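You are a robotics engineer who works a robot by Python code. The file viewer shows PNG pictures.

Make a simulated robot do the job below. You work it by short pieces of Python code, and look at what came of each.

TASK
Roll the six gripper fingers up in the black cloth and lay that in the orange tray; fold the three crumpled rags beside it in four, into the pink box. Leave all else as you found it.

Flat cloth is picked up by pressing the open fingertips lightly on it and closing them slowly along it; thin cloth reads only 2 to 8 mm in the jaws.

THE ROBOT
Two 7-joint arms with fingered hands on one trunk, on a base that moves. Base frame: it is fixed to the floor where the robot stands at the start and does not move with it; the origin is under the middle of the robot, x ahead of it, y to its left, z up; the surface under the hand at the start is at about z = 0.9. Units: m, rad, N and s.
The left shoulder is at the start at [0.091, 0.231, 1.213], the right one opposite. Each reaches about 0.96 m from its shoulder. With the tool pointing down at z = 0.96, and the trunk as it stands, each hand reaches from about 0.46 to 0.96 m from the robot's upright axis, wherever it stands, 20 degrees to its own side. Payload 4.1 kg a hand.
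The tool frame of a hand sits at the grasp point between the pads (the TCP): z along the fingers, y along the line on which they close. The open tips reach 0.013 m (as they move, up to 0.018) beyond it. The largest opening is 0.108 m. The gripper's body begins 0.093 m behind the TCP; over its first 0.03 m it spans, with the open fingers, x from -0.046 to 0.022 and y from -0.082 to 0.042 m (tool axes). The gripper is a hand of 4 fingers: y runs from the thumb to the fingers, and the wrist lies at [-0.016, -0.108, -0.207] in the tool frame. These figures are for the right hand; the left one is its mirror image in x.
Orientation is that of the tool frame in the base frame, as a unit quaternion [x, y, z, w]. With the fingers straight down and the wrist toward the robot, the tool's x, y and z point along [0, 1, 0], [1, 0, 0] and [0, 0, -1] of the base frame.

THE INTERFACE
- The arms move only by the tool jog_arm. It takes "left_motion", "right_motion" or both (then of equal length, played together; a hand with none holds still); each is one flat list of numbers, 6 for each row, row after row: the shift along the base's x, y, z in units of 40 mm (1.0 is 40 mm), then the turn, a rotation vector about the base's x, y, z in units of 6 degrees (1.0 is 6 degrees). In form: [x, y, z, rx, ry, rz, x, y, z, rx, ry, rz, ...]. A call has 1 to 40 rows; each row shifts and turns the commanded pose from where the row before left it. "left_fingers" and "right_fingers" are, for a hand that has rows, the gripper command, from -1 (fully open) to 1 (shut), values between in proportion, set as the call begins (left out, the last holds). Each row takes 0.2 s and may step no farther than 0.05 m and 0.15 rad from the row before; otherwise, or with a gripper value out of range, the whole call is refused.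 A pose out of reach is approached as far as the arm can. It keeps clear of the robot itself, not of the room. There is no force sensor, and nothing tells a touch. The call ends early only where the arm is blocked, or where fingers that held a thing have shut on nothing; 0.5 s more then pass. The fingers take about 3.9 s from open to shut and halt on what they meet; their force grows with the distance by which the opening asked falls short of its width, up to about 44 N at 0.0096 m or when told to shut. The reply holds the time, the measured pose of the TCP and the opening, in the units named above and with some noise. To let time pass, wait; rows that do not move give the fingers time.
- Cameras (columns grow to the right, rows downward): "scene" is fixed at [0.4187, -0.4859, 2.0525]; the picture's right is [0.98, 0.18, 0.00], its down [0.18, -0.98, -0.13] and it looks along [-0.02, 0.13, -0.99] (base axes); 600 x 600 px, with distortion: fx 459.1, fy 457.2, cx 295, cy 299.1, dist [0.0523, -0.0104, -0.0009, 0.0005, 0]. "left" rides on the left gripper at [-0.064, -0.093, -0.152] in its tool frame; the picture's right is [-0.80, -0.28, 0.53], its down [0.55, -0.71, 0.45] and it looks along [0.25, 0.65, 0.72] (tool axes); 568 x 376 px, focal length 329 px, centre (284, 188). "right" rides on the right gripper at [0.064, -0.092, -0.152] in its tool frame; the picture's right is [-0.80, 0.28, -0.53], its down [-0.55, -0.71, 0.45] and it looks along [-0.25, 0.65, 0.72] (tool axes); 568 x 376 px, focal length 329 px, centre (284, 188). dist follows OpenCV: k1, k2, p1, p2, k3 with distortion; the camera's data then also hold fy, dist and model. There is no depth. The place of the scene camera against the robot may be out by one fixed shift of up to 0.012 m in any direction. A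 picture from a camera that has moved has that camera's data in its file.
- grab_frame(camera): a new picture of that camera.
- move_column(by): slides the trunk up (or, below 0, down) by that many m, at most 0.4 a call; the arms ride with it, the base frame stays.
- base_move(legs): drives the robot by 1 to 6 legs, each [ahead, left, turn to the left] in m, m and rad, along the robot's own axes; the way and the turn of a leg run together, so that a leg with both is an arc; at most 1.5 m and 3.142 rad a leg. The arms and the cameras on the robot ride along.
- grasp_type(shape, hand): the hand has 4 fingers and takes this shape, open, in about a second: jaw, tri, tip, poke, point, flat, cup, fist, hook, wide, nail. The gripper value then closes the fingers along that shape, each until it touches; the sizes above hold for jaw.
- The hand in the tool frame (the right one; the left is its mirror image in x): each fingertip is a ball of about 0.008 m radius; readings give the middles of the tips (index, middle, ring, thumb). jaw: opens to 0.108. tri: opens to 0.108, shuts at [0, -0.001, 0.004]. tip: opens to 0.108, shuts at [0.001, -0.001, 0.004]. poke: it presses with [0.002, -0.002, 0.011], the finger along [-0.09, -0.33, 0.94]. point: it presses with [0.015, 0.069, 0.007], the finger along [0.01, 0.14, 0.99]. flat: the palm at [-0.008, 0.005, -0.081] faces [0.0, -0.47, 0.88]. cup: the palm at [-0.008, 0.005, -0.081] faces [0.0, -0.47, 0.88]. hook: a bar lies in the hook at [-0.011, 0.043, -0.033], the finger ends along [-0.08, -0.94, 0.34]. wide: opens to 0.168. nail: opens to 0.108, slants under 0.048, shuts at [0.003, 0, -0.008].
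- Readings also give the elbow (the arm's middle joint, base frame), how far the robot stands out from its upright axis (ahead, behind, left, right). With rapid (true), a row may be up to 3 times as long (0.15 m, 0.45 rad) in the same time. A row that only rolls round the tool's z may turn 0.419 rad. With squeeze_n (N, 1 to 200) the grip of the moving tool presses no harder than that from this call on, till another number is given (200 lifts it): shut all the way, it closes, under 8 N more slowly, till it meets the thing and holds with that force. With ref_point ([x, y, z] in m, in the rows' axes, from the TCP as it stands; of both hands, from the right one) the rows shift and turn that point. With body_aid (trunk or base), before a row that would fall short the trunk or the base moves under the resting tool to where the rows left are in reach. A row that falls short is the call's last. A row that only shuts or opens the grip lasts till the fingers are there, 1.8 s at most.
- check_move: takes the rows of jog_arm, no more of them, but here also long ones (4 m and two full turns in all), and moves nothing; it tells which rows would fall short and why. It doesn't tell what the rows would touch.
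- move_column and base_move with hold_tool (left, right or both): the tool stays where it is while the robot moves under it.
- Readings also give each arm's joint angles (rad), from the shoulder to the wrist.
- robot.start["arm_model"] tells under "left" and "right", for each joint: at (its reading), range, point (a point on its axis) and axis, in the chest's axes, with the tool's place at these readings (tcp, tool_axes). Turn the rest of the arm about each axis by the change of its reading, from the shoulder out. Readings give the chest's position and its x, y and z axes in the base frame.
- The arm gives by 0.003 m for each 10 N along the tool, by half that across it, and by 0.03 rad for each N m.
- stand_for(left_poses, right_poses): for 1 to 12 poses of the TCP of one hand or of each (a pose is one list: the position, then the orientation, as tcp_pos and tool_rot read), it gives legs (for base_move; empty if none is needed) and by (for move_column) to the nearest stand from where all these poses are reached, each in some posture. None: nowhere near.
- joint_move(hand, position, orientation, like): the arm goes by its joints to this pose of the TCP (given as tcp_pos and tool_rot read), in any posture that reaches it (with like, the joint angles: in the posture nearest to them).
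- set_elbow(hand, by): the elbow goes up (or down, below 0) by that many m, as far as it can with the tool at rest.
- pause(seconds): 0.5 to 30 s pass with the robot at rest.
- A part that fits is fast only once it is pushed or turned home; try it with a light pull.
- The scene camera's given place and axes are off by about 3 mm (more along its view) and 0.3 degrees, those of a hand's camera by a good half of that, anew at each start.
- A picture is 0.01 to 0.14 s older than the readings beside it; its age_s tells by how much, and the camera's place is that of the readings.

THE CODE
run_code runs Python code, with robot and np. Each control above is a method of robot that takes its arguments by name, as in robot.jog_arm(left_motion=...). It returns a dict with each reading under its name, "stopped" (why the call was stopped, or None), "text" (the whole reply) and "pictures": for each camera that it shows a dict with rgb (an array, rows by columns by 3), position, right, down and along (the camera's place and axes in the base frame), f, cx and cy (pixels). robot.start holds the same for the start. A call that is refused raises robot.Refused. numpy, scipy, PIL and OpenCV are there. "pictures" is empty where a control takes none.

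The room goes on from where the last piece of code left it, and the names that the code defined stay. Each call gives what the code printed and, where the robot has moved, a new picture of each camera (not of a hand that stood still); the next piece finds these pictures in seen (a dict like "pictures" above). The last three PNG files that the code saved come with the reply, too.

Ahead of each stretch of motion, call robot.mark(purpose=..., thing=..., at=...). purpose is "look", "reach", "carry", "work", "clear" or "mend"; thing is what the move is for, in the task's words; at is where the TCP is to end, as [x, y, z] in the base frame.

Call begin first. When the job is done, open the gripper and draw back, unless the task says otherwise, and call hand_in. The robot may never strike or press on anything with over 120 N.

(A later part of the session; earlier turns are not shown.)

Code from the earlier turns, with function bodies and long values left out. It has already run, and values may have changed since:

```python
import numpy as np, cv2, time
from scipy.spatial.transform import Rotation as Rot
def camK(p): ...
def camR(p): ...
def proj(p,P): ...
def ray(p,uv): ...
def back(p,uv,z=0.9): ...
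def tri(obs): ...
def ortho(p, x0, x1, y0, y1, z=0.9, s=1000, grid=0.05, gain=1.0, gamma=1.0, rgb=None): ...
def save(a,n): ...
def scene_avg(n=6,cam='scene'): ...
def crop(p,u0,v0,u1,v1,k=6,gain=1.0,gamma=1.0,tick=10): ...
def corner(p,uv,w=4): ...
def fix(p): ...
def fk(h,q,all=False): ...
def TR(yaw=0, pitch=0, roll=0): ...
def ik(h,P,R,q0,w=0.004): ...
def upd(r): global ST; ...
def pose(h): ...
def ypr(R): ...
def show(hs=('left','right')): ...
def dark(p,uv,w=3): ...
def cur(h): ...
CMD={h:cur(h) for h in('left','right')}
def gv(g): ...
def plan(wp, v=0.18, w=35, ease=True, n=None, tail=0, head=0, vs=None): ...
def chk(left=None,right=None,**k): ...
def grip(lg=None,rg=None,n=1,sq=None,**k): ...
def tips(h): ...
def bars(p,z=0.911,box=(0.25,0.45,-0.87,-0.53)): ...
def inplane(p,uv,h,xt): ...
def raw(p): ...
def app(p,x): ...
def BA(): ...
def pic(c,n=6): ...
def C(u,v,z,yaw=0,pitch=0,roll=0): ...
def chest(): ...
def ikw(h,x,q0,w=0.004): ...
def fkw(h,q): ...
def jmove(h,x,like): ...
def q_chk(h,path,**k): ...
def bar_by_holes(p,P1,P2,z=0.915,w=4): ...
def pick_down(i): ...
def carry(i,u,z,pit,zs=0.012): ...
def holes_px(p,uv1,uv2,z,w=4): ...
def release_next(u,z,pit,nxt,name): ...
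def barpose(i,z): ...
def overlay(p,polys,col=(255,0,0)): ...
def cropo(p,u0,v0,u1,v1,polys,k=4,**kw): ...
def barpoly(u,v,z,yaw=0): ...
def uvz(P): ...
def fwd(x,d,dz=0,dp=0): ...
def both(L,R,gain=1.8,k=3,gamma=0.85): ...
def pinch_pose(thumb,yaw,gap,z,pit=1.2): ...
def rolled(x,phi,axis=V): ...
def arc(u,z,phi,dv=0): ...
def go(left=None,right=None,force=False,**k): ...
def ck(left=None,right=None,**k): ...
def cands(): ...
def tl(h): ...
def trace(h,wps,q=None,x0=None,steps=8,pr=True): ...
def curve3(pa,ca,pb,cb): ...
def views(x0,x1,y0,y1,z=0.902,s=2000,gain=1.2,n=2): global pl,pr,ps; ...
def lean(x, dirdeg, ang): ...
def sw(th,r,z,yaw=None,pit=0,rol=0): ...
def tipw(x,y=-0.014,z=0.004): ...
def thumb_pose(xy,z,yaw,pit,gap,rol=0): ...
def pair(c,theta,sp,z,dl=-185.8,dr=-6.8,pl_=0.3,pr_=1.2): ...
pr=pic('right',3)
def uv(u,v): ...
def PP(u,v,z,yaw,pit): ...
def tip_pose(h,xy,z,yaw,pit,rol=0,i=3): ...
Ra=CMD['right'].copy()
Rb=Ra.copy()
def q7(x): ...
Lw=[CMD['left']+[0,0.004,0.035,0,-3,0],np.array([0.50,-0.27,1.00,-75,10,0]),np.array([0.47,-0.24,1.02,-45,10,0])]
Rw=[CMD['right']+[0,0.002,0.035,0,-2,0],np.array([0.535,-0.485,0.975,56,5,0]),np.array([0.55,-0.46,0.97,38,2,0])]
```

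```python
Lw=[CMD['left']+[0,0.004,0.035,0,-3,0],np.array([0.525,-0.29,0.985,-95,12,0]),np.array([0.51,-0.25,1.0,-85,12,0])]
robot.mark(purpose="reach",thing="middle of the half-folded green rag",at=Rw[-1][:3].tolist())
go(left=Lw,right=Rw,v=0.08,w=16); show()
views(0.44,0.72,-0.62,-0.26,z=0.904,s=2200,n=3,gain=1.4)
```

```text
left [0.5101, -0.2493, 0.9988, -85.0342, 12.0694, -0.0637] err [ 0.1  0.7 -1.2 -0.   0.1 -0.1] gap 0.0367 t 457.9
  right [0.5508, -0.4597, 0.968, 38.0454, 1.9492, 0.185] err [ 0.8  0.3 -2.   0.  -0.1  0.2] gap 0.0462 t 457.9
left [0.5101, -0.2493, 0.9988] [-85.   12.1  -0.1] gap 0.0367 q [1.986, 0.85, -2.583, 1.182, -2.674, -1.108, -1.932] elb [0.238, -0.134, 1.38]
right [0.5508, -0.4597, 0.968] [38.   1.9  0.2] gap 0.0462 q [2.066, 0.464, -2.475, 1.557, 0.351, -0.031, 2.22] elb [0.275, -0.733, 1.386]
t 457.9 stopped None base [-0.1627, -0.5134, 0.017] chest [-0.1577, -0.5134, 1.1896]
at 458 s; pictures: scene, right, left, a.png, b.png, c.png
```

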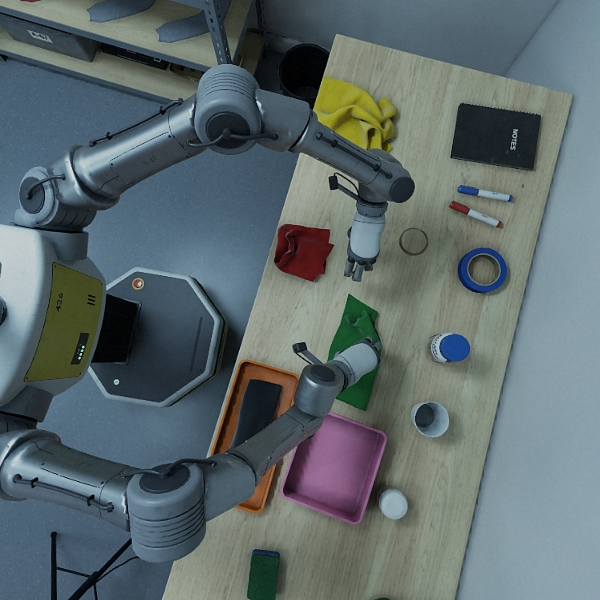

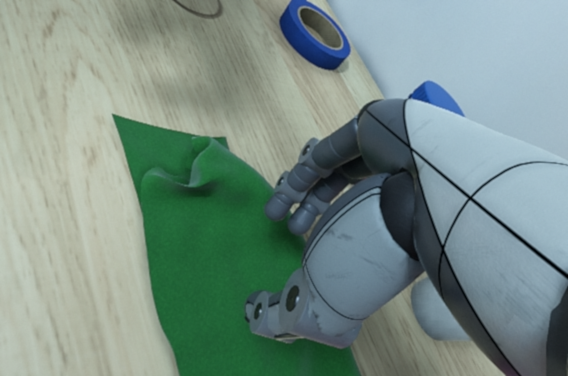

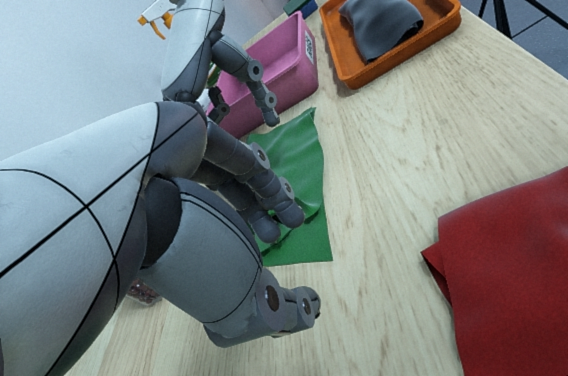

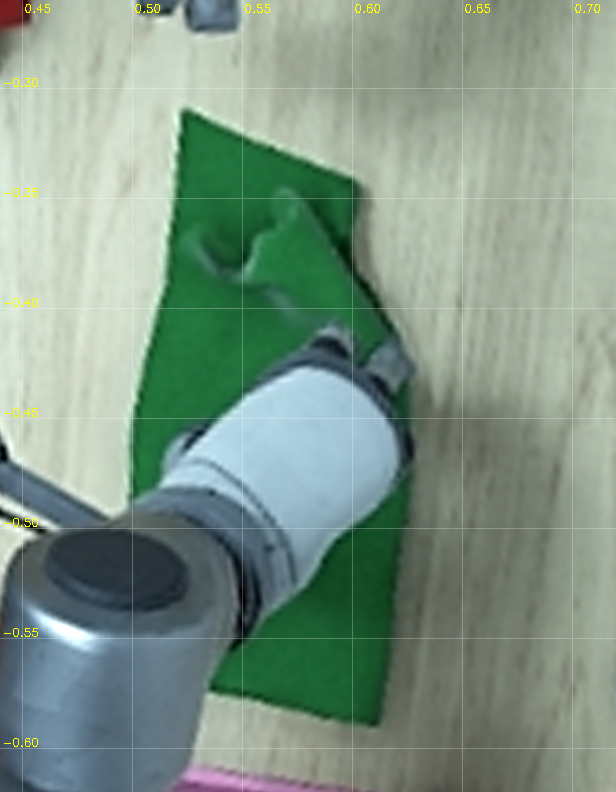

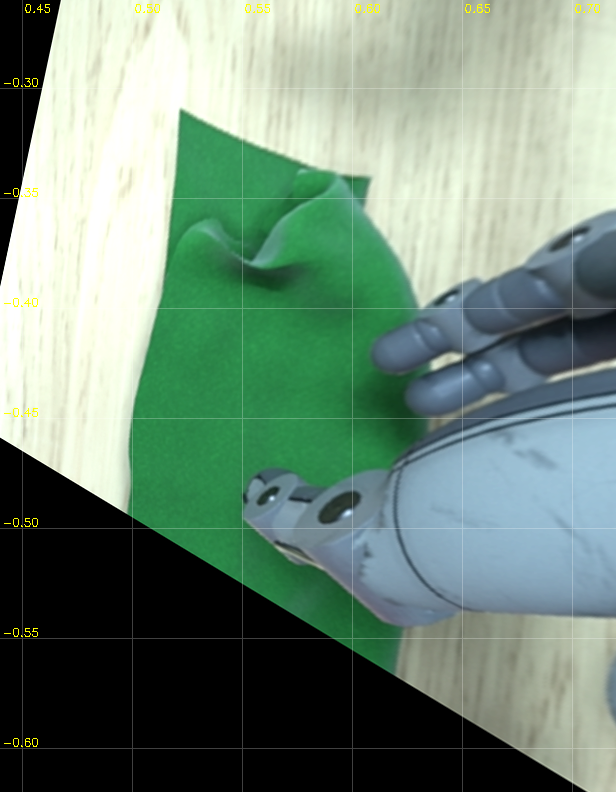

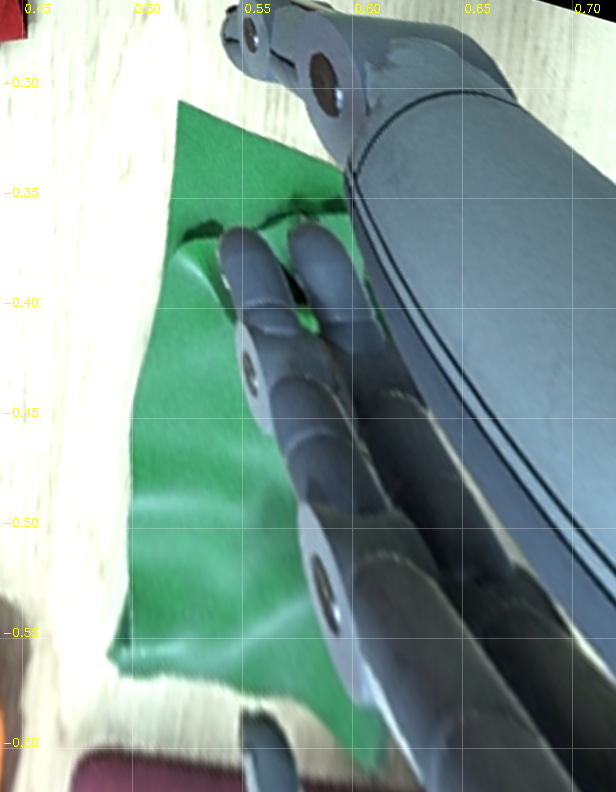

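```python
P0=np.array([0.55,-0.475,0.9143,38,1,0])
def rot2(v,deg): a=np.radians(deg); return np.array([v[0]*np.cos(a)-v[1]*np.sin(a),v[0]*np.sin(a)+v[1]*np.cos(a)])
corn=np.array([[0.49,-0.558],[0.612,-0.59],[0.625,-0.45],[0.604,-0.343],[0.522,-0.31]])
path=[((0.548,-0.455),-15),((0.525,-0.432),-38),((0.48,-0.412),-60),((0.42,-0.398),-76),((0.349,-0.39),-81)]
for p,d in path: print(p,d,[(np.array(p)+rot2(c-P0[:2],d)).round(3).tolist() for c in corn])
DW=[np.array([p[0],p[1],P0[2],P0[3]+d,1,0]) for p,d in path]
for off in ((0,0),(0.10,-0.07),(0.14,-0.09)):
    o=np.array([off[0],off[1],0,0,0,0])
    print(off,ck(right=[CMD['right']+o,P0+o]+[w+o for w in DW],v=0.12,w=25))
ps=pic('scene',4); save(ortho(ps,0.2,0.5,-0.58,-0.24,z=0.9,s=2500,grid=0.02,gain=1.3),'a.png')
```

```text
(0.548, -0.455) -15 [[0.469, -0.52], [0.578, -0.582], [0.627, -0.45], [0.634, -0.341], [0.564, -0.288]]
(0.525, -0.432) -38 [[0.427, -0.46], [0.503, -0.561], [0.599, -0.458], [0.649, -0.361], [0.605, -0.285]]
(0.48, -0.412) -60 [[0.378, -0.402], [0.411, -0.523], [0.539, -0.464], [0.621, -0.393], [0.609, -0.305]]
(0.42, -0.398) -76 [[0.325, -0.36], [0.323, -0.486], [0.462, -0.465], [0.561, -0.418], [0.573, -0.331]]
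(0.349, -0.39) -81 [[0.258, -0.344], [0.245, -0.469], [0.385, -0.46], [0.488, -0.423], [0.508, -0.337]]
(0, 0) (22, 'every row is in reach')
(0.1, -0.07) (27, 'every row is in reach')
(0.14, -0.09) (29, 'every row is in reach')
at 458 s; pictures: scene, a.png
```

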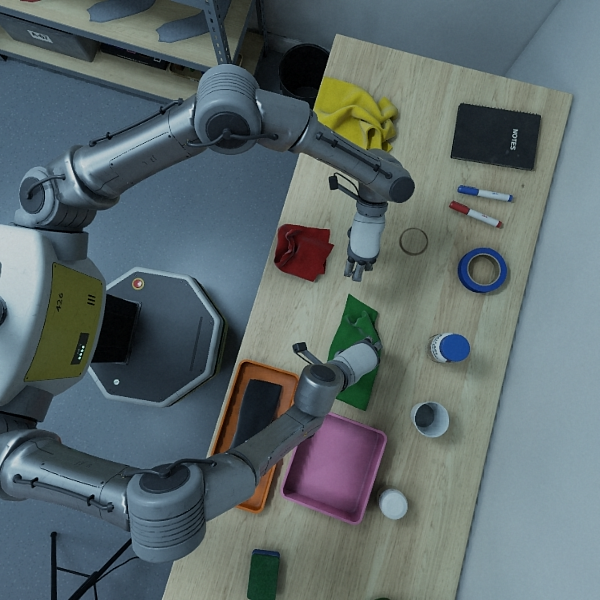

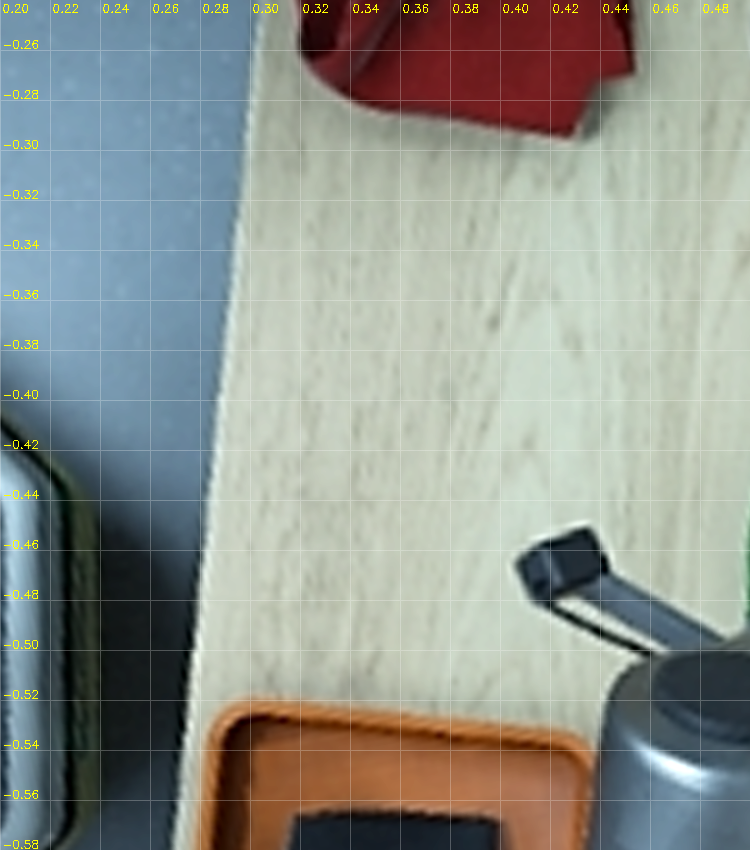

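```python
robot.mark(purpose="work",thing="slide the half-folded green rag's end to the table edge",at=[0.349,-0.386,0.9143])
Lq=np.array([0.49,-0.20,1.02,-78,16,0])
go(left=[(CMD['left']+Lq)/2,Lq],right=[P0+[0,0.003,0.02,0,0,0],P0],vs=[0.07,0.04])
print(tips('right'))
path=[((0.548,-0.452),-15),((0.527,-0.425),-38),((0.485,-0.400),-60),((0.42,-0.390),-76),((0.352,-0.386),-81)]
DW=[np.array([p[0],p[1],P0[2],P0[3]+d,1,0]) for p,d in path]
Le=np.array([0.43,-0.15,1.03,-55,28,0]); LW=[Lq+(Le-Lq)*s for s in (0.2,0.45,0.7,0.9,1)]
print(ck(left=LW,right=DW,v=0.07,w=20))
go(left=LW,right=DW,v=0.07,w=20); show()
views(0.2,0.56,-0.56,-0.26,z=0.903,s=2200,n=3,gain=1.4)
```

```text
left [0.4899, -0.1989, 1.0193, -78.1565, 15.8226, -0.1393] err [-0.1  1.1 -0.7 -0.2 -0.2 -0.1] gap 0.0367 t 460.0
  right [0.5505, -0.4744, 0.9145, 38.0486, 0.7686, -0.0079] err [ 0.5  0.6  0.2  0.  -0.2 -0. ] gap 0.0451 t 460.0
[[ 0.5678 -0.4495  0.9108]
 [ 0.5794 -0.4628  0.9112]
 [ 0.5609 -0.5     0.974 ]
 [ 0.5288 -0.4952  0.9107]]
(26, 'every row is in reach')
  left [0.4292, -0.1491, 1.0289, -55.1418, 28.0423, -0.3193] err [-0.8  0.9 -1.1 -0.1  0.  -0.3] gap 0.0367 t 465.6
  right [0.3524, -0.3851, 0.9142, -42.8664, 0.6623, 0.086] err [ 0.4  0.9 -0.1  0.1 -0.3  0.1] gap 0.0459 t 465.6
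left [0.4292, -0.1491, 1.0289] [-55.1  28.   -0.3] gap 0.0367 q [2.107, 1.454, -2.562, 1.653, -2.632, -0.717, -1.96] elb [0.078, 0.027, 1.385]
right [0.3524, -0.3851, 0.9142] [-42.9   0.7   0.1] gap 0.0459 q [2.077, 0.084, -1.943, 1.838, 1.583, -1.346, 2.834] elb [0.253, -0.583, 1.349]
t 465.6 stopped None base [-0.1627, -0.5134, 0.017] chest [-0.1597, -0.5116, 1.1902]
at 466 s; pictures: scene, right, left, a.png, b.png, c.png
```

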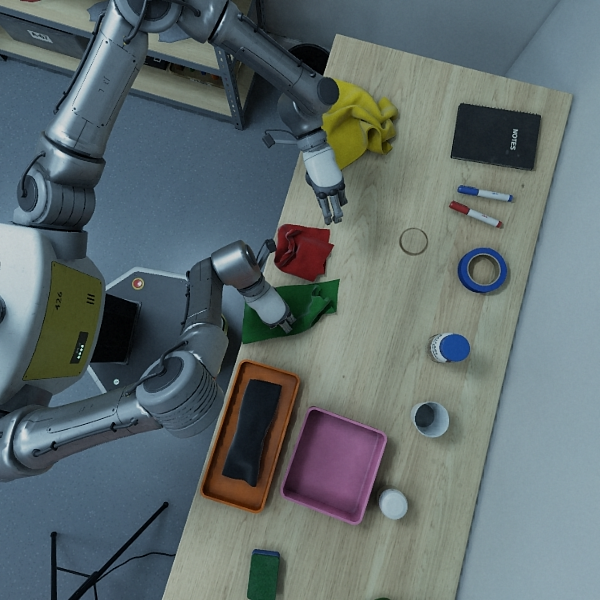

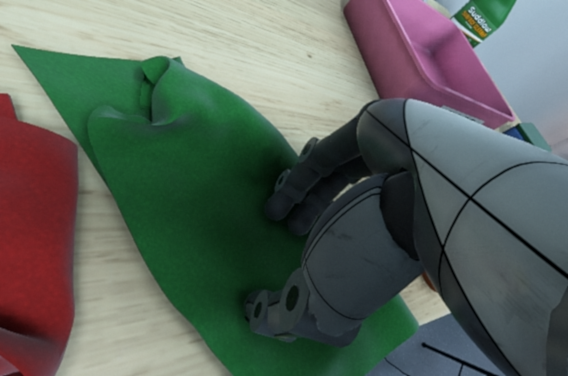

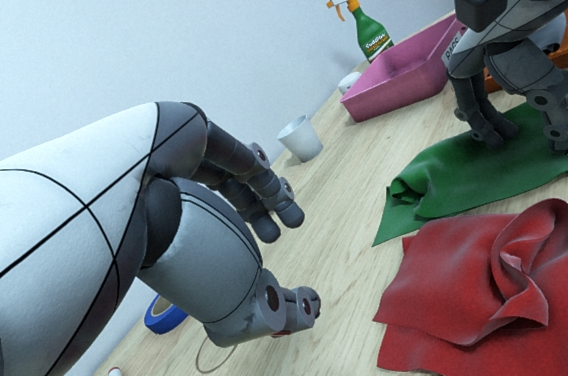

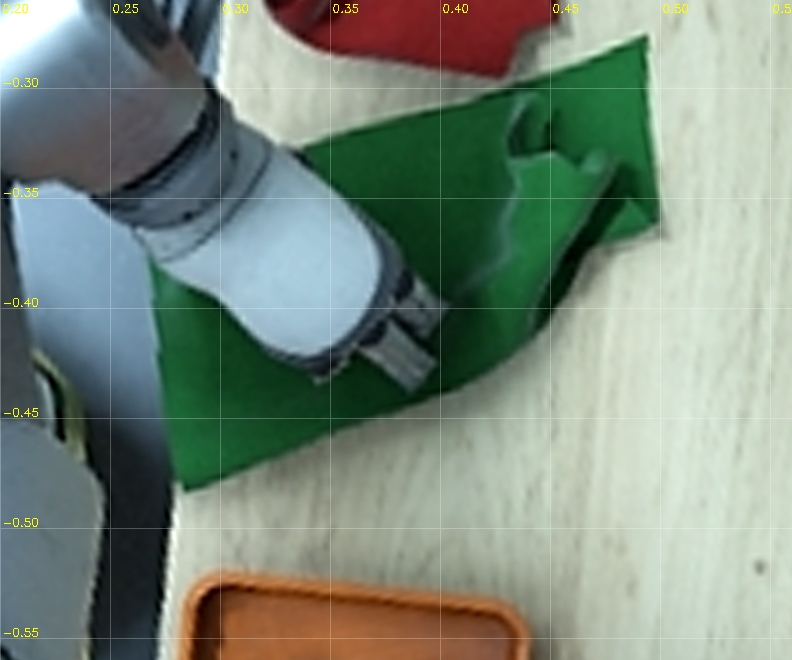

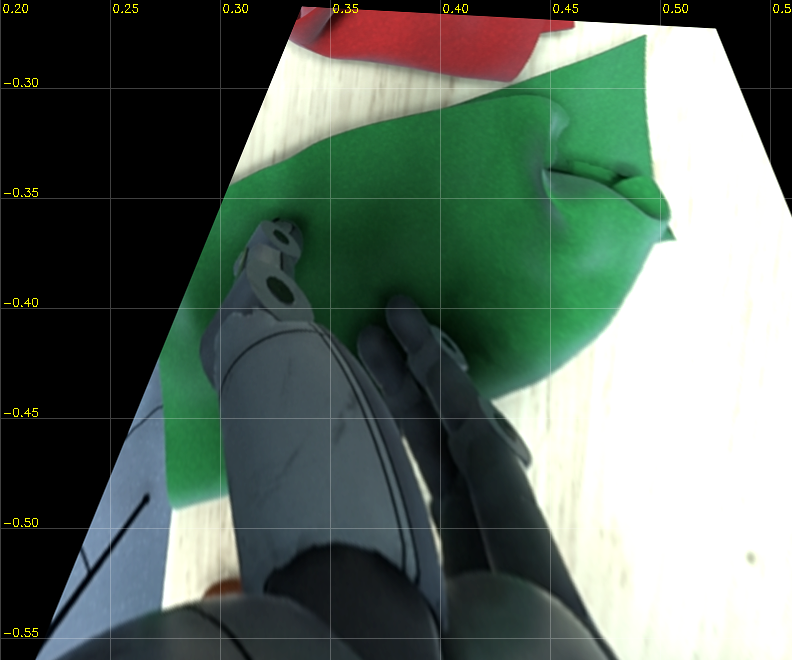

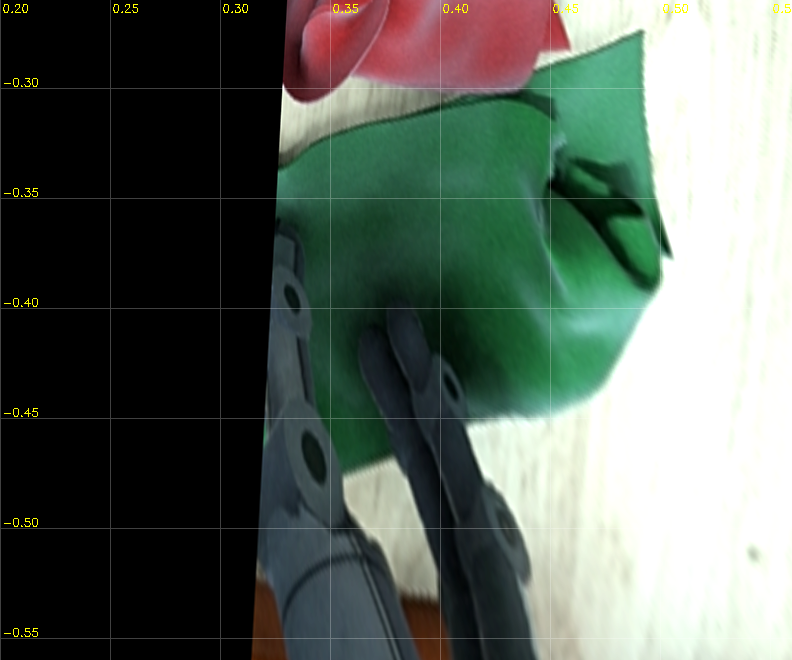

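```python
print(robot.start['arm_model']['right']['range']); print(tips('right'))
P1=CMD['right'].copy(); P1[2]=0.9132; P1[4]=1.6
E=np.array([0.274,-0.422]); v_=P1[:2]-E
for d in (-15,):
    Ef=np.array([0.250,-0.412]); Pf=Ef+rot2(v_,d); print(Pf)
    P2=np.r_[Pf,P1[2],P1[3]+d,1.6,0]
    print(ck(right=[P1,P2],v=0.04,w=12))
    for c in ([0.283,-0.483],[0.494,-0.277],[0.5,-0.365],[0.42,-0.43],[0.30,-0.343]): print((Pf+rot2(np.array(c)-P1[:2],d)).round(3))
```

```text
[[-1.15192, 2.96706], [-0.40143, 2.56563], [-2.56563, 2.56563], [0.03491, 2.51327], [-2.86234, 2.86234], [-2.00713, 2.00713], [-3.00197, 3.00197]]
[[ 0.3805 -0.3987  0.9104]
 [ 0.3684 -0.4118  0.9108]
 [ 0.3288 -0.3996  0.9737]
 [ 0.3283 -0.366   0.9106]]
[ 0.3347 -0.3974]
(8, 'every row is in reach')
[ 0.243 -0.473]
[ 0.5   -0.329]
[ 0.483 -0.415]
[ 0.389 -0.458]
[ 0.296 -0.342]
at 466 s; pictures: scene
```

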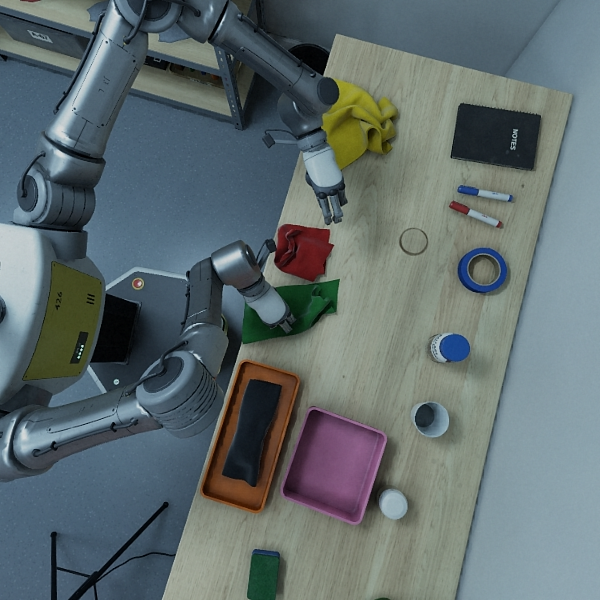

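```python
P1a=P1.copy()
go(right=[P1a,P2],vs=[0.01,0.04],w=12); show(); print(tips('right'))
views(0.2,0.56,-0.56,-0.26,z=0.903,s=2200,n=3,gain=1.2)
```

```text
right [0.3348, -0.3961, 0.9143, -58.0614, 1.055, -0.0634] err [ 0.1  1.3  1.1 -0.1 -0.5 -0.1] gap 0.0459 t 467.7
left [0.4291, -0.1489, 1.0289] [-55.1  28.   -0.3] gap 0.0367 q [2.11, 1.454, -2.562, 1.653, -2.632, -0.717, -1.958] elb [0.078, 0.027, 1.385]
right [0.3348, -0.3961, 0.9143] [-58.1   1.1  -0.1] gap 0.0459 q [2.033, 0.073, -1.873, 1.791, 1.731, -1.475, 3.0] elb [0.258, -0.583, 1.334]
t 467.7 stopped None base [-0.1627, -0.5134, 0.017] chest [-0.1598, -0.5114, 1.1896]
[[ 0.3584 -0.4166  0.9106]
 [ 0.3433 -0.4261  0.9112]
 [ 0.3081 -0.4034  0.9738]
 [ 0.3172 -0.3722  0.9114]]
at 468 s; pictures: scene, right, a.png, b.png, c.png
```

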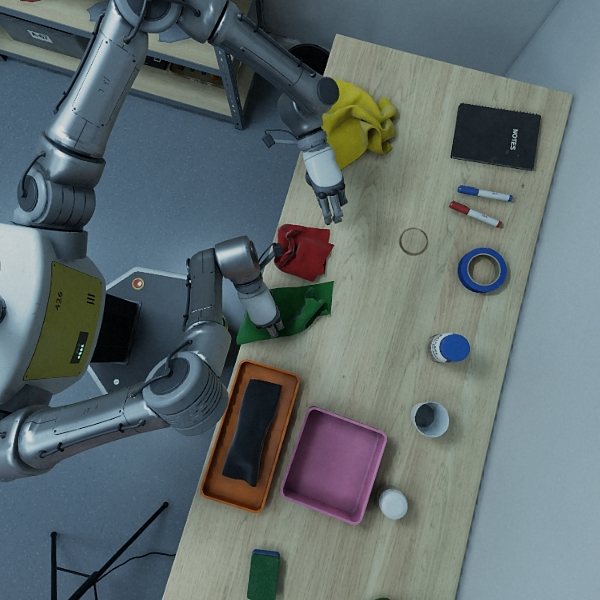

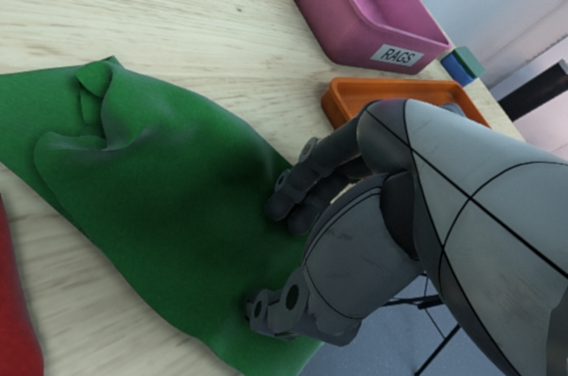

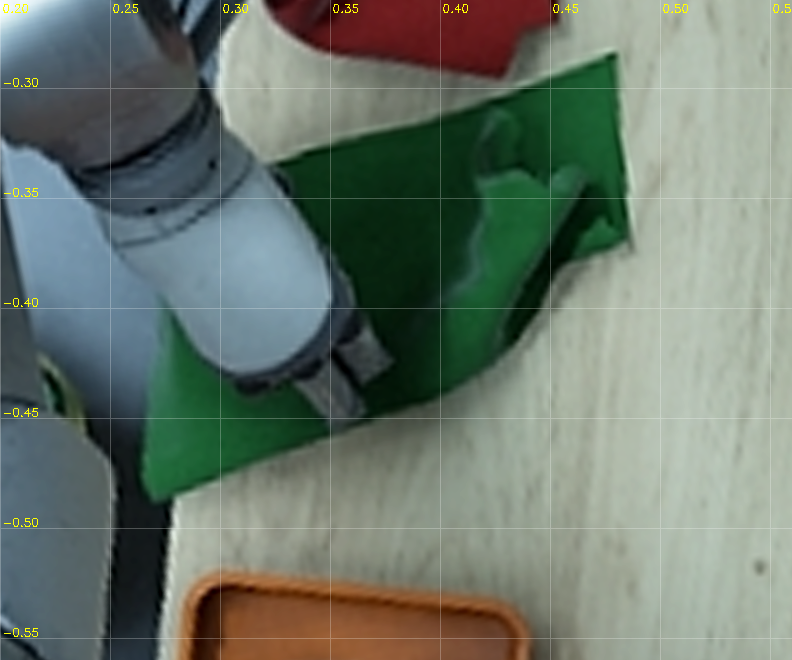

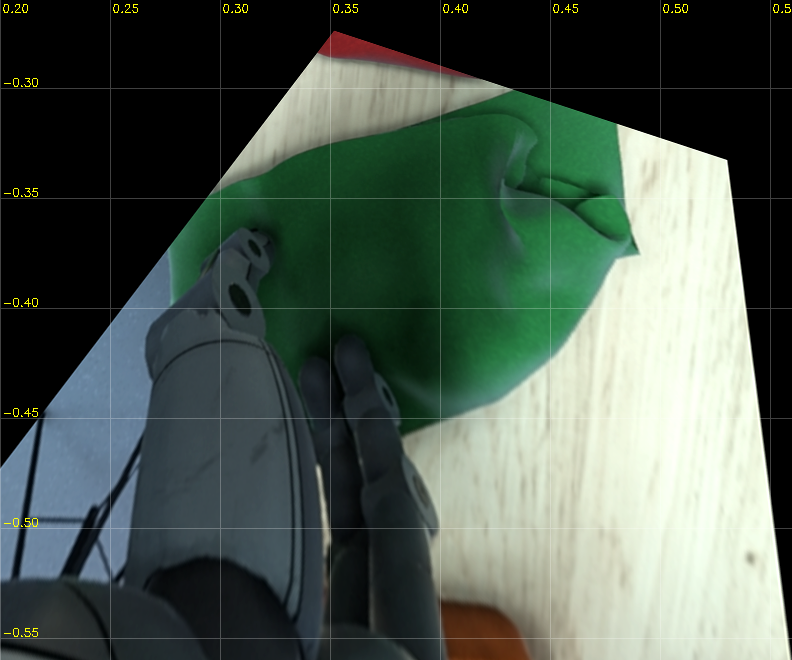

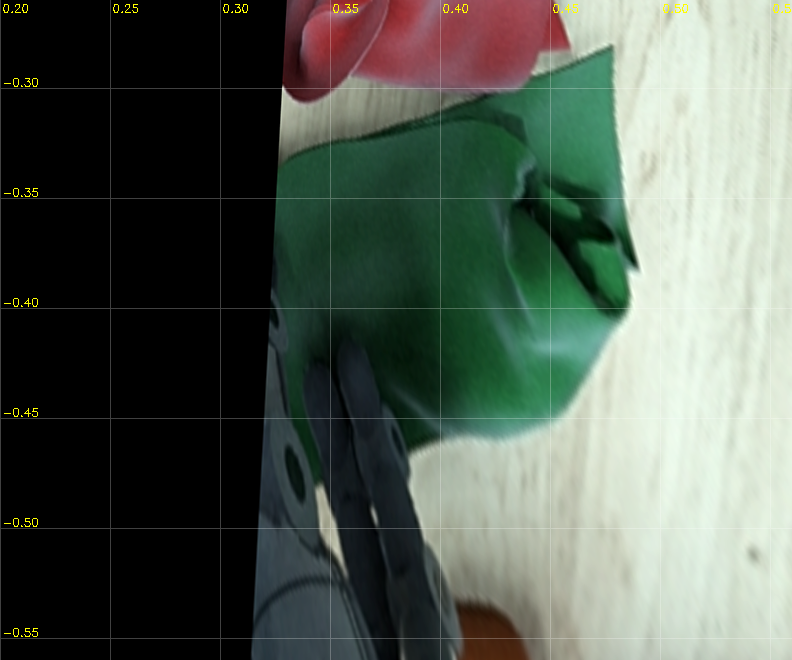

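```python
t0=tips('right')[3][:2].copy()
A1=tip_pose('right',t0,0.9103,-55,4); A2=tip_pose('right',t0,0.9103,-38,4); A3=tip_pose('right',t0,0.9096,-35,0.2)
A4=tip_pose('right',t0+[0.011,-0.003],0.9096,-51,0.2)
robot.mark(purpose="mend",thing="square the half-folded green rag to the table edge",at=A4[:3].tolist())
go(right=[A1,A2,A3],v=0.04,w=18); print(tips('right'))
go(right=[A4],v=0.03,w=12); show(); print(tips('right'))
views(0.2,0.56,-0.56,-0.26,z=0.903,s=2200,n=3,gain=1.2)
```

```text
right [0.3435, -0.3866, 0.9139, -35.0758, 0.2074, 0.1506] err [ 0.7  0.7  1.8 -0.1  0.   0.2] gap 0.0454 t 470.0
[[ 0.3732 -0.3962  0.9098]
 [ 0.363  -0.4109  0.9103]
 [ 0.3224 -0.4045  0.9734]
 [ 0.3175 -0.3716  0.9107]]
  right [0.3478, -0.3954, 0.914, -50.8465, 0.0696, -0.1464] err [-0.8  1.4  1.9  0.2 -0.1 -0.1] gap 0.0437 t 472.1
left [0.429, -0.149, 1.0291] [-55.3  28.1  -0.3] gap 0.0367 q [2.11, 1.452, -2.562, 1.653, -2.632, -0.717, -1.958] elb [0.078, 0.026, 1.385]
right [0.3478, -0.3954, 0.914] [-50.8   0.1  -0.1] gap 0.0437 q [2.03, 0.105, -1.895, 1.82, 1.642, -1.424, 2.906] elb [0.263, -0.594, 1.337]
t 472.1 stopped None base [-0.1627, -0.5134, 0.017] chest [-0.1604, -0.5114, 1.1894]
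[[ 0.3737 -0.4127  0.9098]
 [ 0.3584 -0.4238  0.911 ]
 [ 0.323  -0.4068  0.9737]
 [ 0.3279 -0.3732  0.9114]]
at 472 s; pictures: scene, right, a.png, b.png, c.png
```

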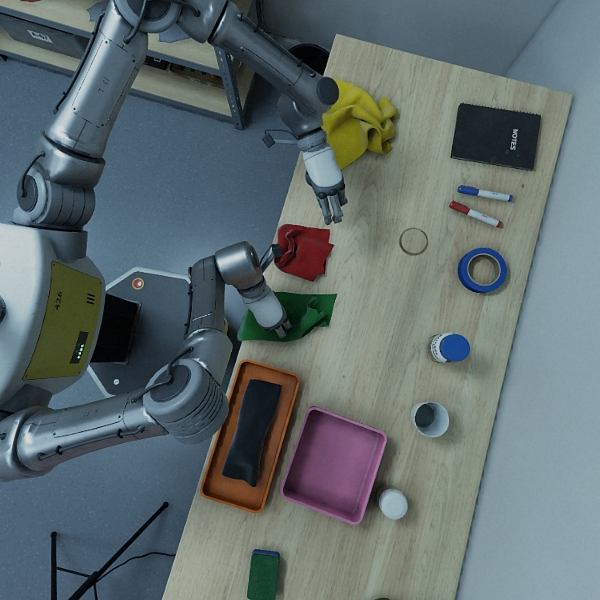

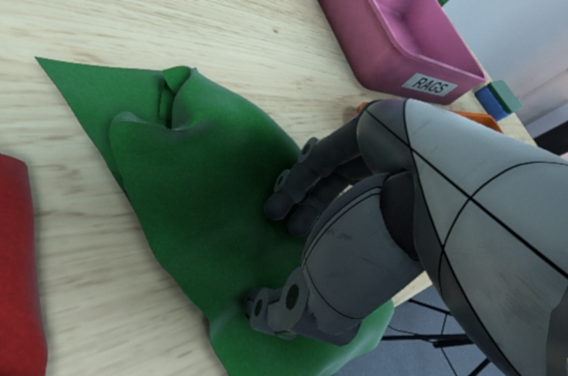

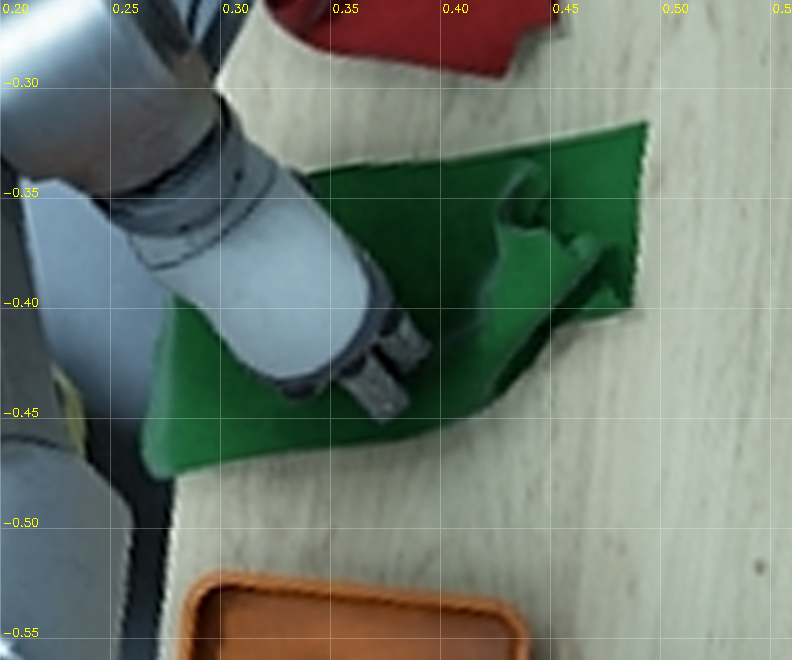

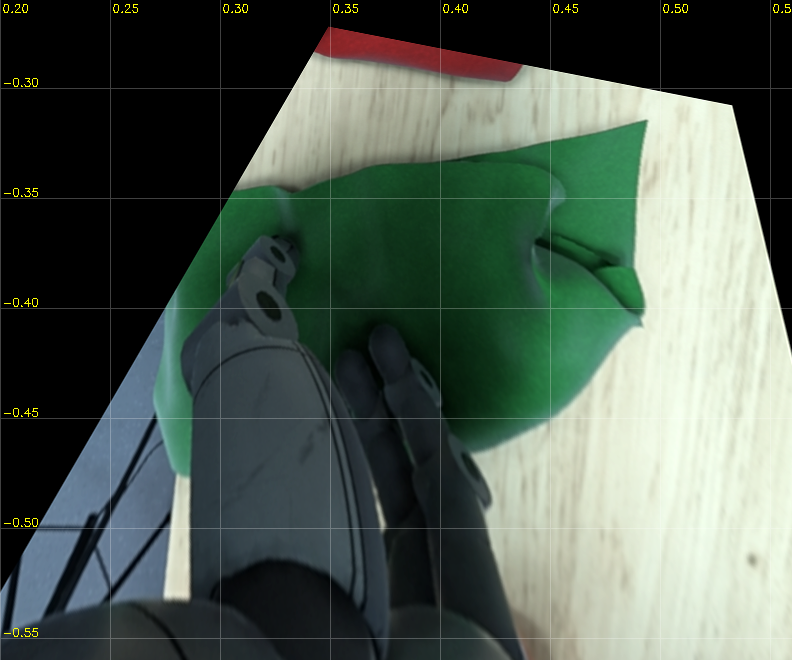

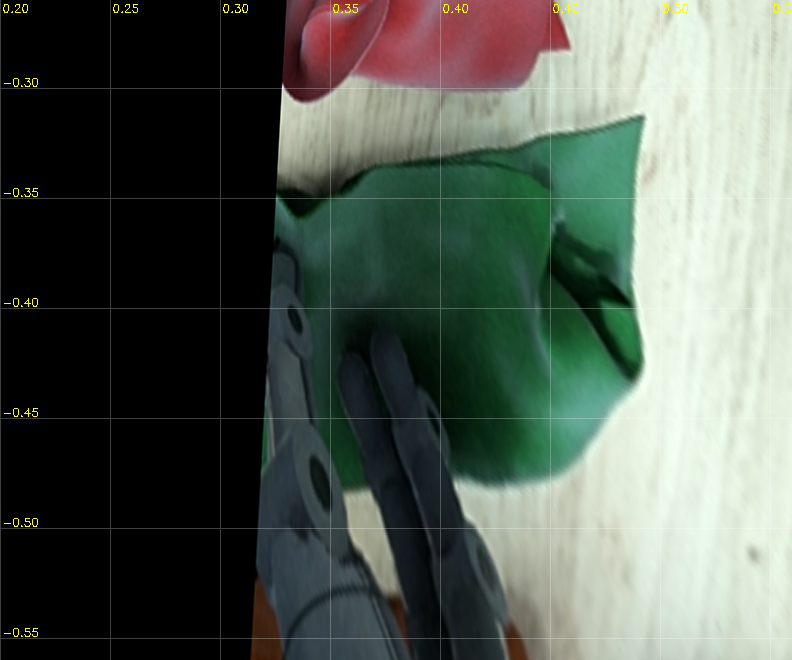

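```python
o=np.array([0.15,0,0,0,0,0])
PL=np.array([0.225,-0.368,0.885,-24,58,0]); PR=np.array([0.216,-0.458,0.885,12,58,0])
R1=np.array([0.35,-0.40,0.965,-40,8,0])
Lw=[CMD['left'],np.array([0.25,-0.23,1.0,-40,42,0])+o,np.array([0.225,-0.33,0.93,-27,55,0])+o,PL+o]
Rw=[R1,np.array([0.21,-0.44,0.96,-8,32,0])+o,np.array([0.212,-0.458,0.92,9,52,0])+o,PR+o]
print(ck(left=Lw,right=Rw,v=0.12,w=28))
q=trace('left',Lw); q=trace('right',Rw)
```

```text
(19, 'left hand would fall short: row 12 (row 12: joint 7 at its end (1 is at the shoulder); short by 0.016 m and 0.052 rad; another posture of the arm reac | right hand would fall short: row 16, 17, 18 (row 16: joint 6, 7 at its end (1 is at the shoulder); short by 0.008 m and 0.052 rad; another posture of ')
left [0.43, -0.15, 1.03, -55.0, 28.0, 0.0] q [2.01, 1.52, -2.37, 1.69, -2.81, -0.64, -1.82] e 0.0001 maxstep 0.19 elb [0.07 0.05 1.36]
left [0.4, -0.23, 1.0, -40.0, 42.0, 0.0] q [0.74, 1.63, -1.02, 2.02, -2.31, -0.18, -2.46] e 0.0 maxstep 0.39 elb [0.   0.1  1.23]
left [0.375, -0.33, 0.93, -27.0, 55.0, 0.0] q [-0.03, 0.79, -0.2, 2.2, -2.69, 0.26, -2.81] e 0.0001 maxstep 0.32 elb [-0.08 -0.    0.91]
left [0.375, -0.368, 0.885, -24.0, 58.0, 0.0] q [-0.09, 0.57, -0.25, 2.12, -2.81, 0.17, -2.94] e 0.0001 maxstep 0.03 elb [-0.11 -0.07  0.86]
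right [0.35, -0.4, 0.965, -40.0, 8.0, 0.0] q [2.12, 0.14, -1.89, 1.93, 1.55, -1.49, 2.82] e 0.0001 maxstep 0.03 elb [ 0.25 -0.59  1.37]
right [0.36, -0.44, 0.96, -8.0, 32.0, 0.0] q [1.84, 0.24, -2.02, 2.25, 0.67, -1.91, 2.71] e 0.0001 maxstep 0.16 elb [ 0.3  -0.66  1.29]
right [0.362, -0.458, 0.92, 9.0, 52.0, 0.0] q [1.87, 0.07, -2.51, 2.2, 0.25, -1.99, 2.98] e 0.0142 maxstep 0.14 elb [ 0.29 -0.61  1.27]
right [0.366, -0.458, 0.885, 12.0, 58.0, 0.0] q [0.28, 0.3, -1.13, 1.85, -1.24, -1.04, 1.51] e 0.0 maxstep 1.46 elb [ 0.03 -0.83  0.84]
at 472 s; pictures: scene
```

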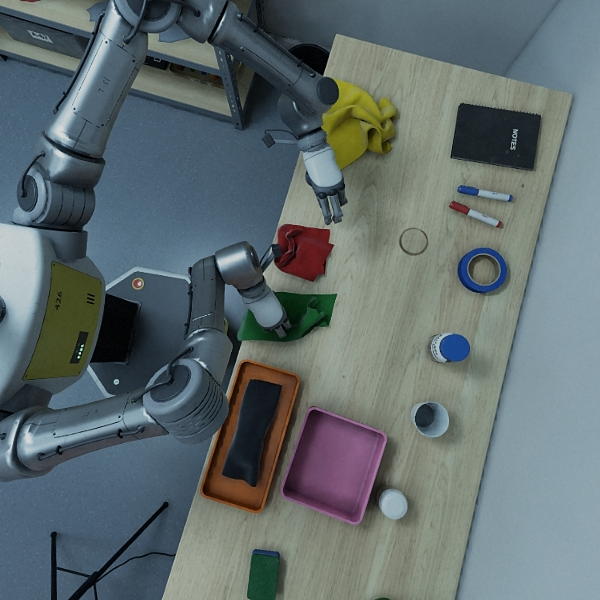

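```python
RNG={h:np.array(robot.start['arm_model'][h]['range']) for h in ('left','right')}
def scan(h,x,n=60,seed=0):
    rs=np.random.RandomState(seed); out=[]
    for i in range(n):
        q0=RNG[h][:,0]+(RNG[h][:,1]-RNG[h][:,0])*(0.15+0.7*rs.rand(7))
        q,e,pts=ikw(h,x,q0,w=0.0005)
        if e<0.002: out.append((pts[3][2],np.minimum(q-RNG[h][:,0],RNG[h][:,1]-q).min(),q,pts[3]))
    out.sort(key=lambda t:t[0]); return out
for h,x in (('left',PL+o),('right',PR+o)):
    for z,m,q,el in scan(h,x,40):
        if m>0.25: print(h,'%.2f m%.2f'%(z,m),q.round(2).tolist(),el.round(2))
```

```text
left 0.81 m0.26 [-0.22, 0.16, -0.32, 2.26, 0.4, -0.36, -0.29] [-0.16 -0.22  0.81]
left 0.81 m0.29 [-0.21, 0.22, -0.38, 2.23, 0.23, -0.3, -0.09] [-0.15 -0.2   0.81]
left 0.82 m0.31 [-0.2, 0.25, -0.4, 2.2, 0.12, -0.26, 0.04] [-0.15 -0.19  0.82]
left 0.82 m0.34 [-0.19, 0.29, -0.43, 2.17, -0.05, -0.22, 0.23] [-0.15 -0.17  0.82]
left 0.82 m0.55 [-0.18, 0.29, -0.2, 1.97, -1.69, 0.2, 1.96] [-0.14 -0.17  0.82]
left 0.82 m0.55 [-0.18, 0.29, -0.2, 1.97, -1.69, 0.2, 1.96] [-0.14 -0.17  0.82]
left 0.82 m0.41 [-0.17, 0.35, -0.46, 2.1, -0.39, -0.16, 0.61] [-0.14 -0.15  0.82]
left 0.83 m0.43 [-0.16, 0.37, -0.46, 2.08, -0.51, -0.14, 0.75] [-0.14 -0.15  0.83]
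left 0.83 m0.45 [-0.16, 0.38, -0.46, 2.07, -0.58, -0.13, 0.83] [-0.14 -0.14  0.83]
left 0.83 m0.45 [-0.16, 0.38, -0.46, 2.06, -0.6, -0.13, 0.85] [-0.14 -0.14  0.83]
left 0.83 m0.45 [-0.16, 0.38, -0.46, 2.06, -0.62, -0.13, 0.87] [-0.14 -0.14  0.83]
left 0.83 m0.48 [-0.15, 0.4, -0.46, 2.04, -0.75, -0.11, 1.02] [-0.13 -0.14  0.83]
left 0.83 m0.48 [-0.15, 0.4, -0.46, 2.04, -0.75, -0.11, 1.03] [-0.13 -0.14  0.83]
left 0.83 m0.48 [-0.15, 0.4, -0.45, 2.03, -0.8, -0.11, 1.08] [-0.13 -0.13  0.83]
left 0.83 m0.49 [-0.15, 0.41, -0.45, 2.02, -0.84, -0.1, 1.13] [-0.13 -0.13  0.83]
left 0.83 m0.50 [-0.14, 0.42, -0.45, 2.01, -0.92, -0.09, 1.22] [-0.13 -0.13  0.83]
left 0.83 m0.51 [-0.14, 0.43, -0.44, 2.0, -1.02, -0.09, 1.33] [-0.13 -0.12  0.83]
left 0.83 m0.51 [-0.14, 0.43, -0.44, 2.0, -1.02, -0.09, 1.33] [-0.13 -0.12  0.83]
left 0.83 m0.51 [-0.14, 0.43, -0.44, 2.0, -1.02, -0.09, 1.33] [-0.13 -0.12  0.83]
left 0.83 m0.51 [-0.14, 0.43, -0.44, 2.0, -1.02, -0.09, 1.33] [-0.13 -0.12  0.83]
left 0.83 m0.51 [-0.14, 0.43, -0.44, 2.0, -1.02, -0.09, 1.33] [-0.13 -0.12  0.83]
left 0.83 m0.51 [-0.14, 0.43, -0.44, 2.0, -1.02, -0.09, 1.33] [-0.13 -0.12  0.83]
left 0.84 m0.53 [-0.13, 0.47, -0.43, 1.98, -1.26, -0.08, 1.61] [-0.12 -0.11  0.84]
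left 0.86 m0.54 [-0.08, 0.57, -0.48, 1.97, -1.43, -0.16, 1.88] [-0.1  -0.08  0.86]
left 0.88 m0.54 [-0.02, 0.67, -0.58, 1.98, -1.44, -0.28, 1.97] [-0.08 -0.04  0.88]
left 0.99 m0.52 [0.41, 1.02, -1.22, 2.0, -1.33, -0.83, 2.19] [0.04 0.03 0.99]
right 0.81 m0.41 [-0.08, 0.0, -0.76, 1.83, -1.46, -0.53, 1.34] [-0.1  -0.73  0.81]
right 0.81 m0.39 [-0.1, -0.01, -0.74, 1.83, -1.47, -0.51, 1.33] [-0.1  -0.72  0.81]
right 0.81 m0.38 [-0.1, -0.02, -0.74, 1.83, -1.48, -0.5, 1.33] [-0.11 -0.72  0.81]
right 0.81 m0.37 [-0.11, -0.03, -0.73, 1.83, -1.48, -0.48, 1.33] [-0.11 -0.72  0.81]
right 0.81 m0.51 [0.02, 0.11, -0.87, 1.83, -1.39, -0.7, 1.38] [-0.06 -0.77  0.81]
right 0.81 m0.37 [-0.11, -0.03, -0.72, 1.83, -1.49, -0.48, 1.33] [-0.11 -0.72  0.81]
right 0.81 m0.35 [-0.13, -0.05, -0.71, 1.82, -1.5, -0.46, 1.32] [-0.11 -0.71  0.81]
right 0.81 m0.53 [0.04, 0.13, -0.88, 1.84, -1.38, -0.72, 1.39] [-0.05 -0.77  0.81]
right 0.81 m0.34 [-0.14, -0.06, -0.7, 1.82, -1.5, -0.44, 1.32] [-0.12 -0.71  0.81]
right 0.81 m0.33 [-0.14, -0.07, -0.69, 1.82, -1.51, -0.43, 1.32] [-0.12 -0.7   0.81]
right 0.81 m0.32 [-0.16, -0.08, -0.68, 1.82, -1.52, -0.41, 1.31] [-0.12 -0.7   0.81]
right 0.81 m0.30 [-0.17, -0.1, -0.67, 1.82, -1.53, -0.39, 1.31] [-0.13 -0.69  0.81]
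right 0.81 m0.58 [0.09, 0.17, -0.94, 1.84, -1.34, -0.8, 1.42] [-0.03 -0.79  0.81]
right 0.81 m0.29 [-0.18, -0.12, -0.65, 1.82, -1.55, -0.36, 1.31] [-0.13 -0.69  0.81]
right 0.81 m0.59 [0.11, 0.19, -0.95, 1.84, -1.34, -0.82, 1.42] [-0.03 -0.79  0.81]
right 0.82 m0.62 [0.15, 0.22, -1.0, 1.84, -1.31, -0.88, 1.45] [-0.01 -0.8   0.82]
right 0.82 m0.63 [0.16, 0.23, -1.01, 1.84, -1.31, -0.89, 1.45] [-0.01 -0.81  0.82]
right 0.82 m0.66 [0.2, 0.26, -1.05, 1.85, -1.28, -0.95, 1.47] [ 0.01 -0.81  0.82]
right 0.82 m0.66 [0.2, 0.26, -1.05, 1.85, -1.28, -0.95, 1.47] [ 0.01 -0.81  0.82]
right 0.83 m0.30 [0.18, 0.27, -0.88, 2.21, 2.2, 0.95, -2.13] [ 0.   -0.83  0.83]
right 0.83 m0.67 [0.22, 0.27, -1.07, 1.85, -1.27, -0.97, 1.48] [ 0.01 -0.82  0.83]
right 0.83 m0.67 [0.22, 0.27, -1.07, 1.85, -1.27, -0.97, 1.48] [ 0.01 -0.82  0.83]
right 0.83 m0.67 [0.22, 0.27, -1.07, 1.85, -1.27, -0.97, 1.48] [ 0.01 -0.82  0.83]
right 0.83 m0.67 [0.22, 0.27, -1.07, 1.85, -1.27, -0.97, 1.48] [ 0.01 -0.82  0.83]
right 0.83 m0.67 [0.22, 0.27, -1.08, 1.85, -1.27, -0.98, 1.48] [ 0.01 -0.82  0.83]
right 0.84 m0.30 [0.24, 0.32, -0.94, 2.21, 2.19, 1.04, -2.07] [ 0.03 -0.84  0.84]
right 0.84 m0.66 [0.28, 0.31, -1.13, 1.85, -1.24, -1.05, 1.51] [ 0.03 -0.83  0.84]
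right 0.84 m0.30 [0.3, 0.35, -0.99, 2.21, 2.19, 1.1, -2.03] [ 0.05 -0.85  0.84]
right 0.85 m0.30 [0.32, 0.36, -1.01, 2.21, 2.19, 1.13, -2.01] [ 0.05 -0.85  0.85]
right 0.85 m0.30 [0.32, 0.36, -1.01, 2.21, 2.19, 1.13, -2.01] [ 0.05 -0.85  0.85]
right 0.85 m0.65 [0.38, 0.36, -1.24, 1.86, -1.18, -1.17, 1.57] [ 0.07 -0.84  0.85]
at 472 s; pictures: none, as the robot has not moved
```

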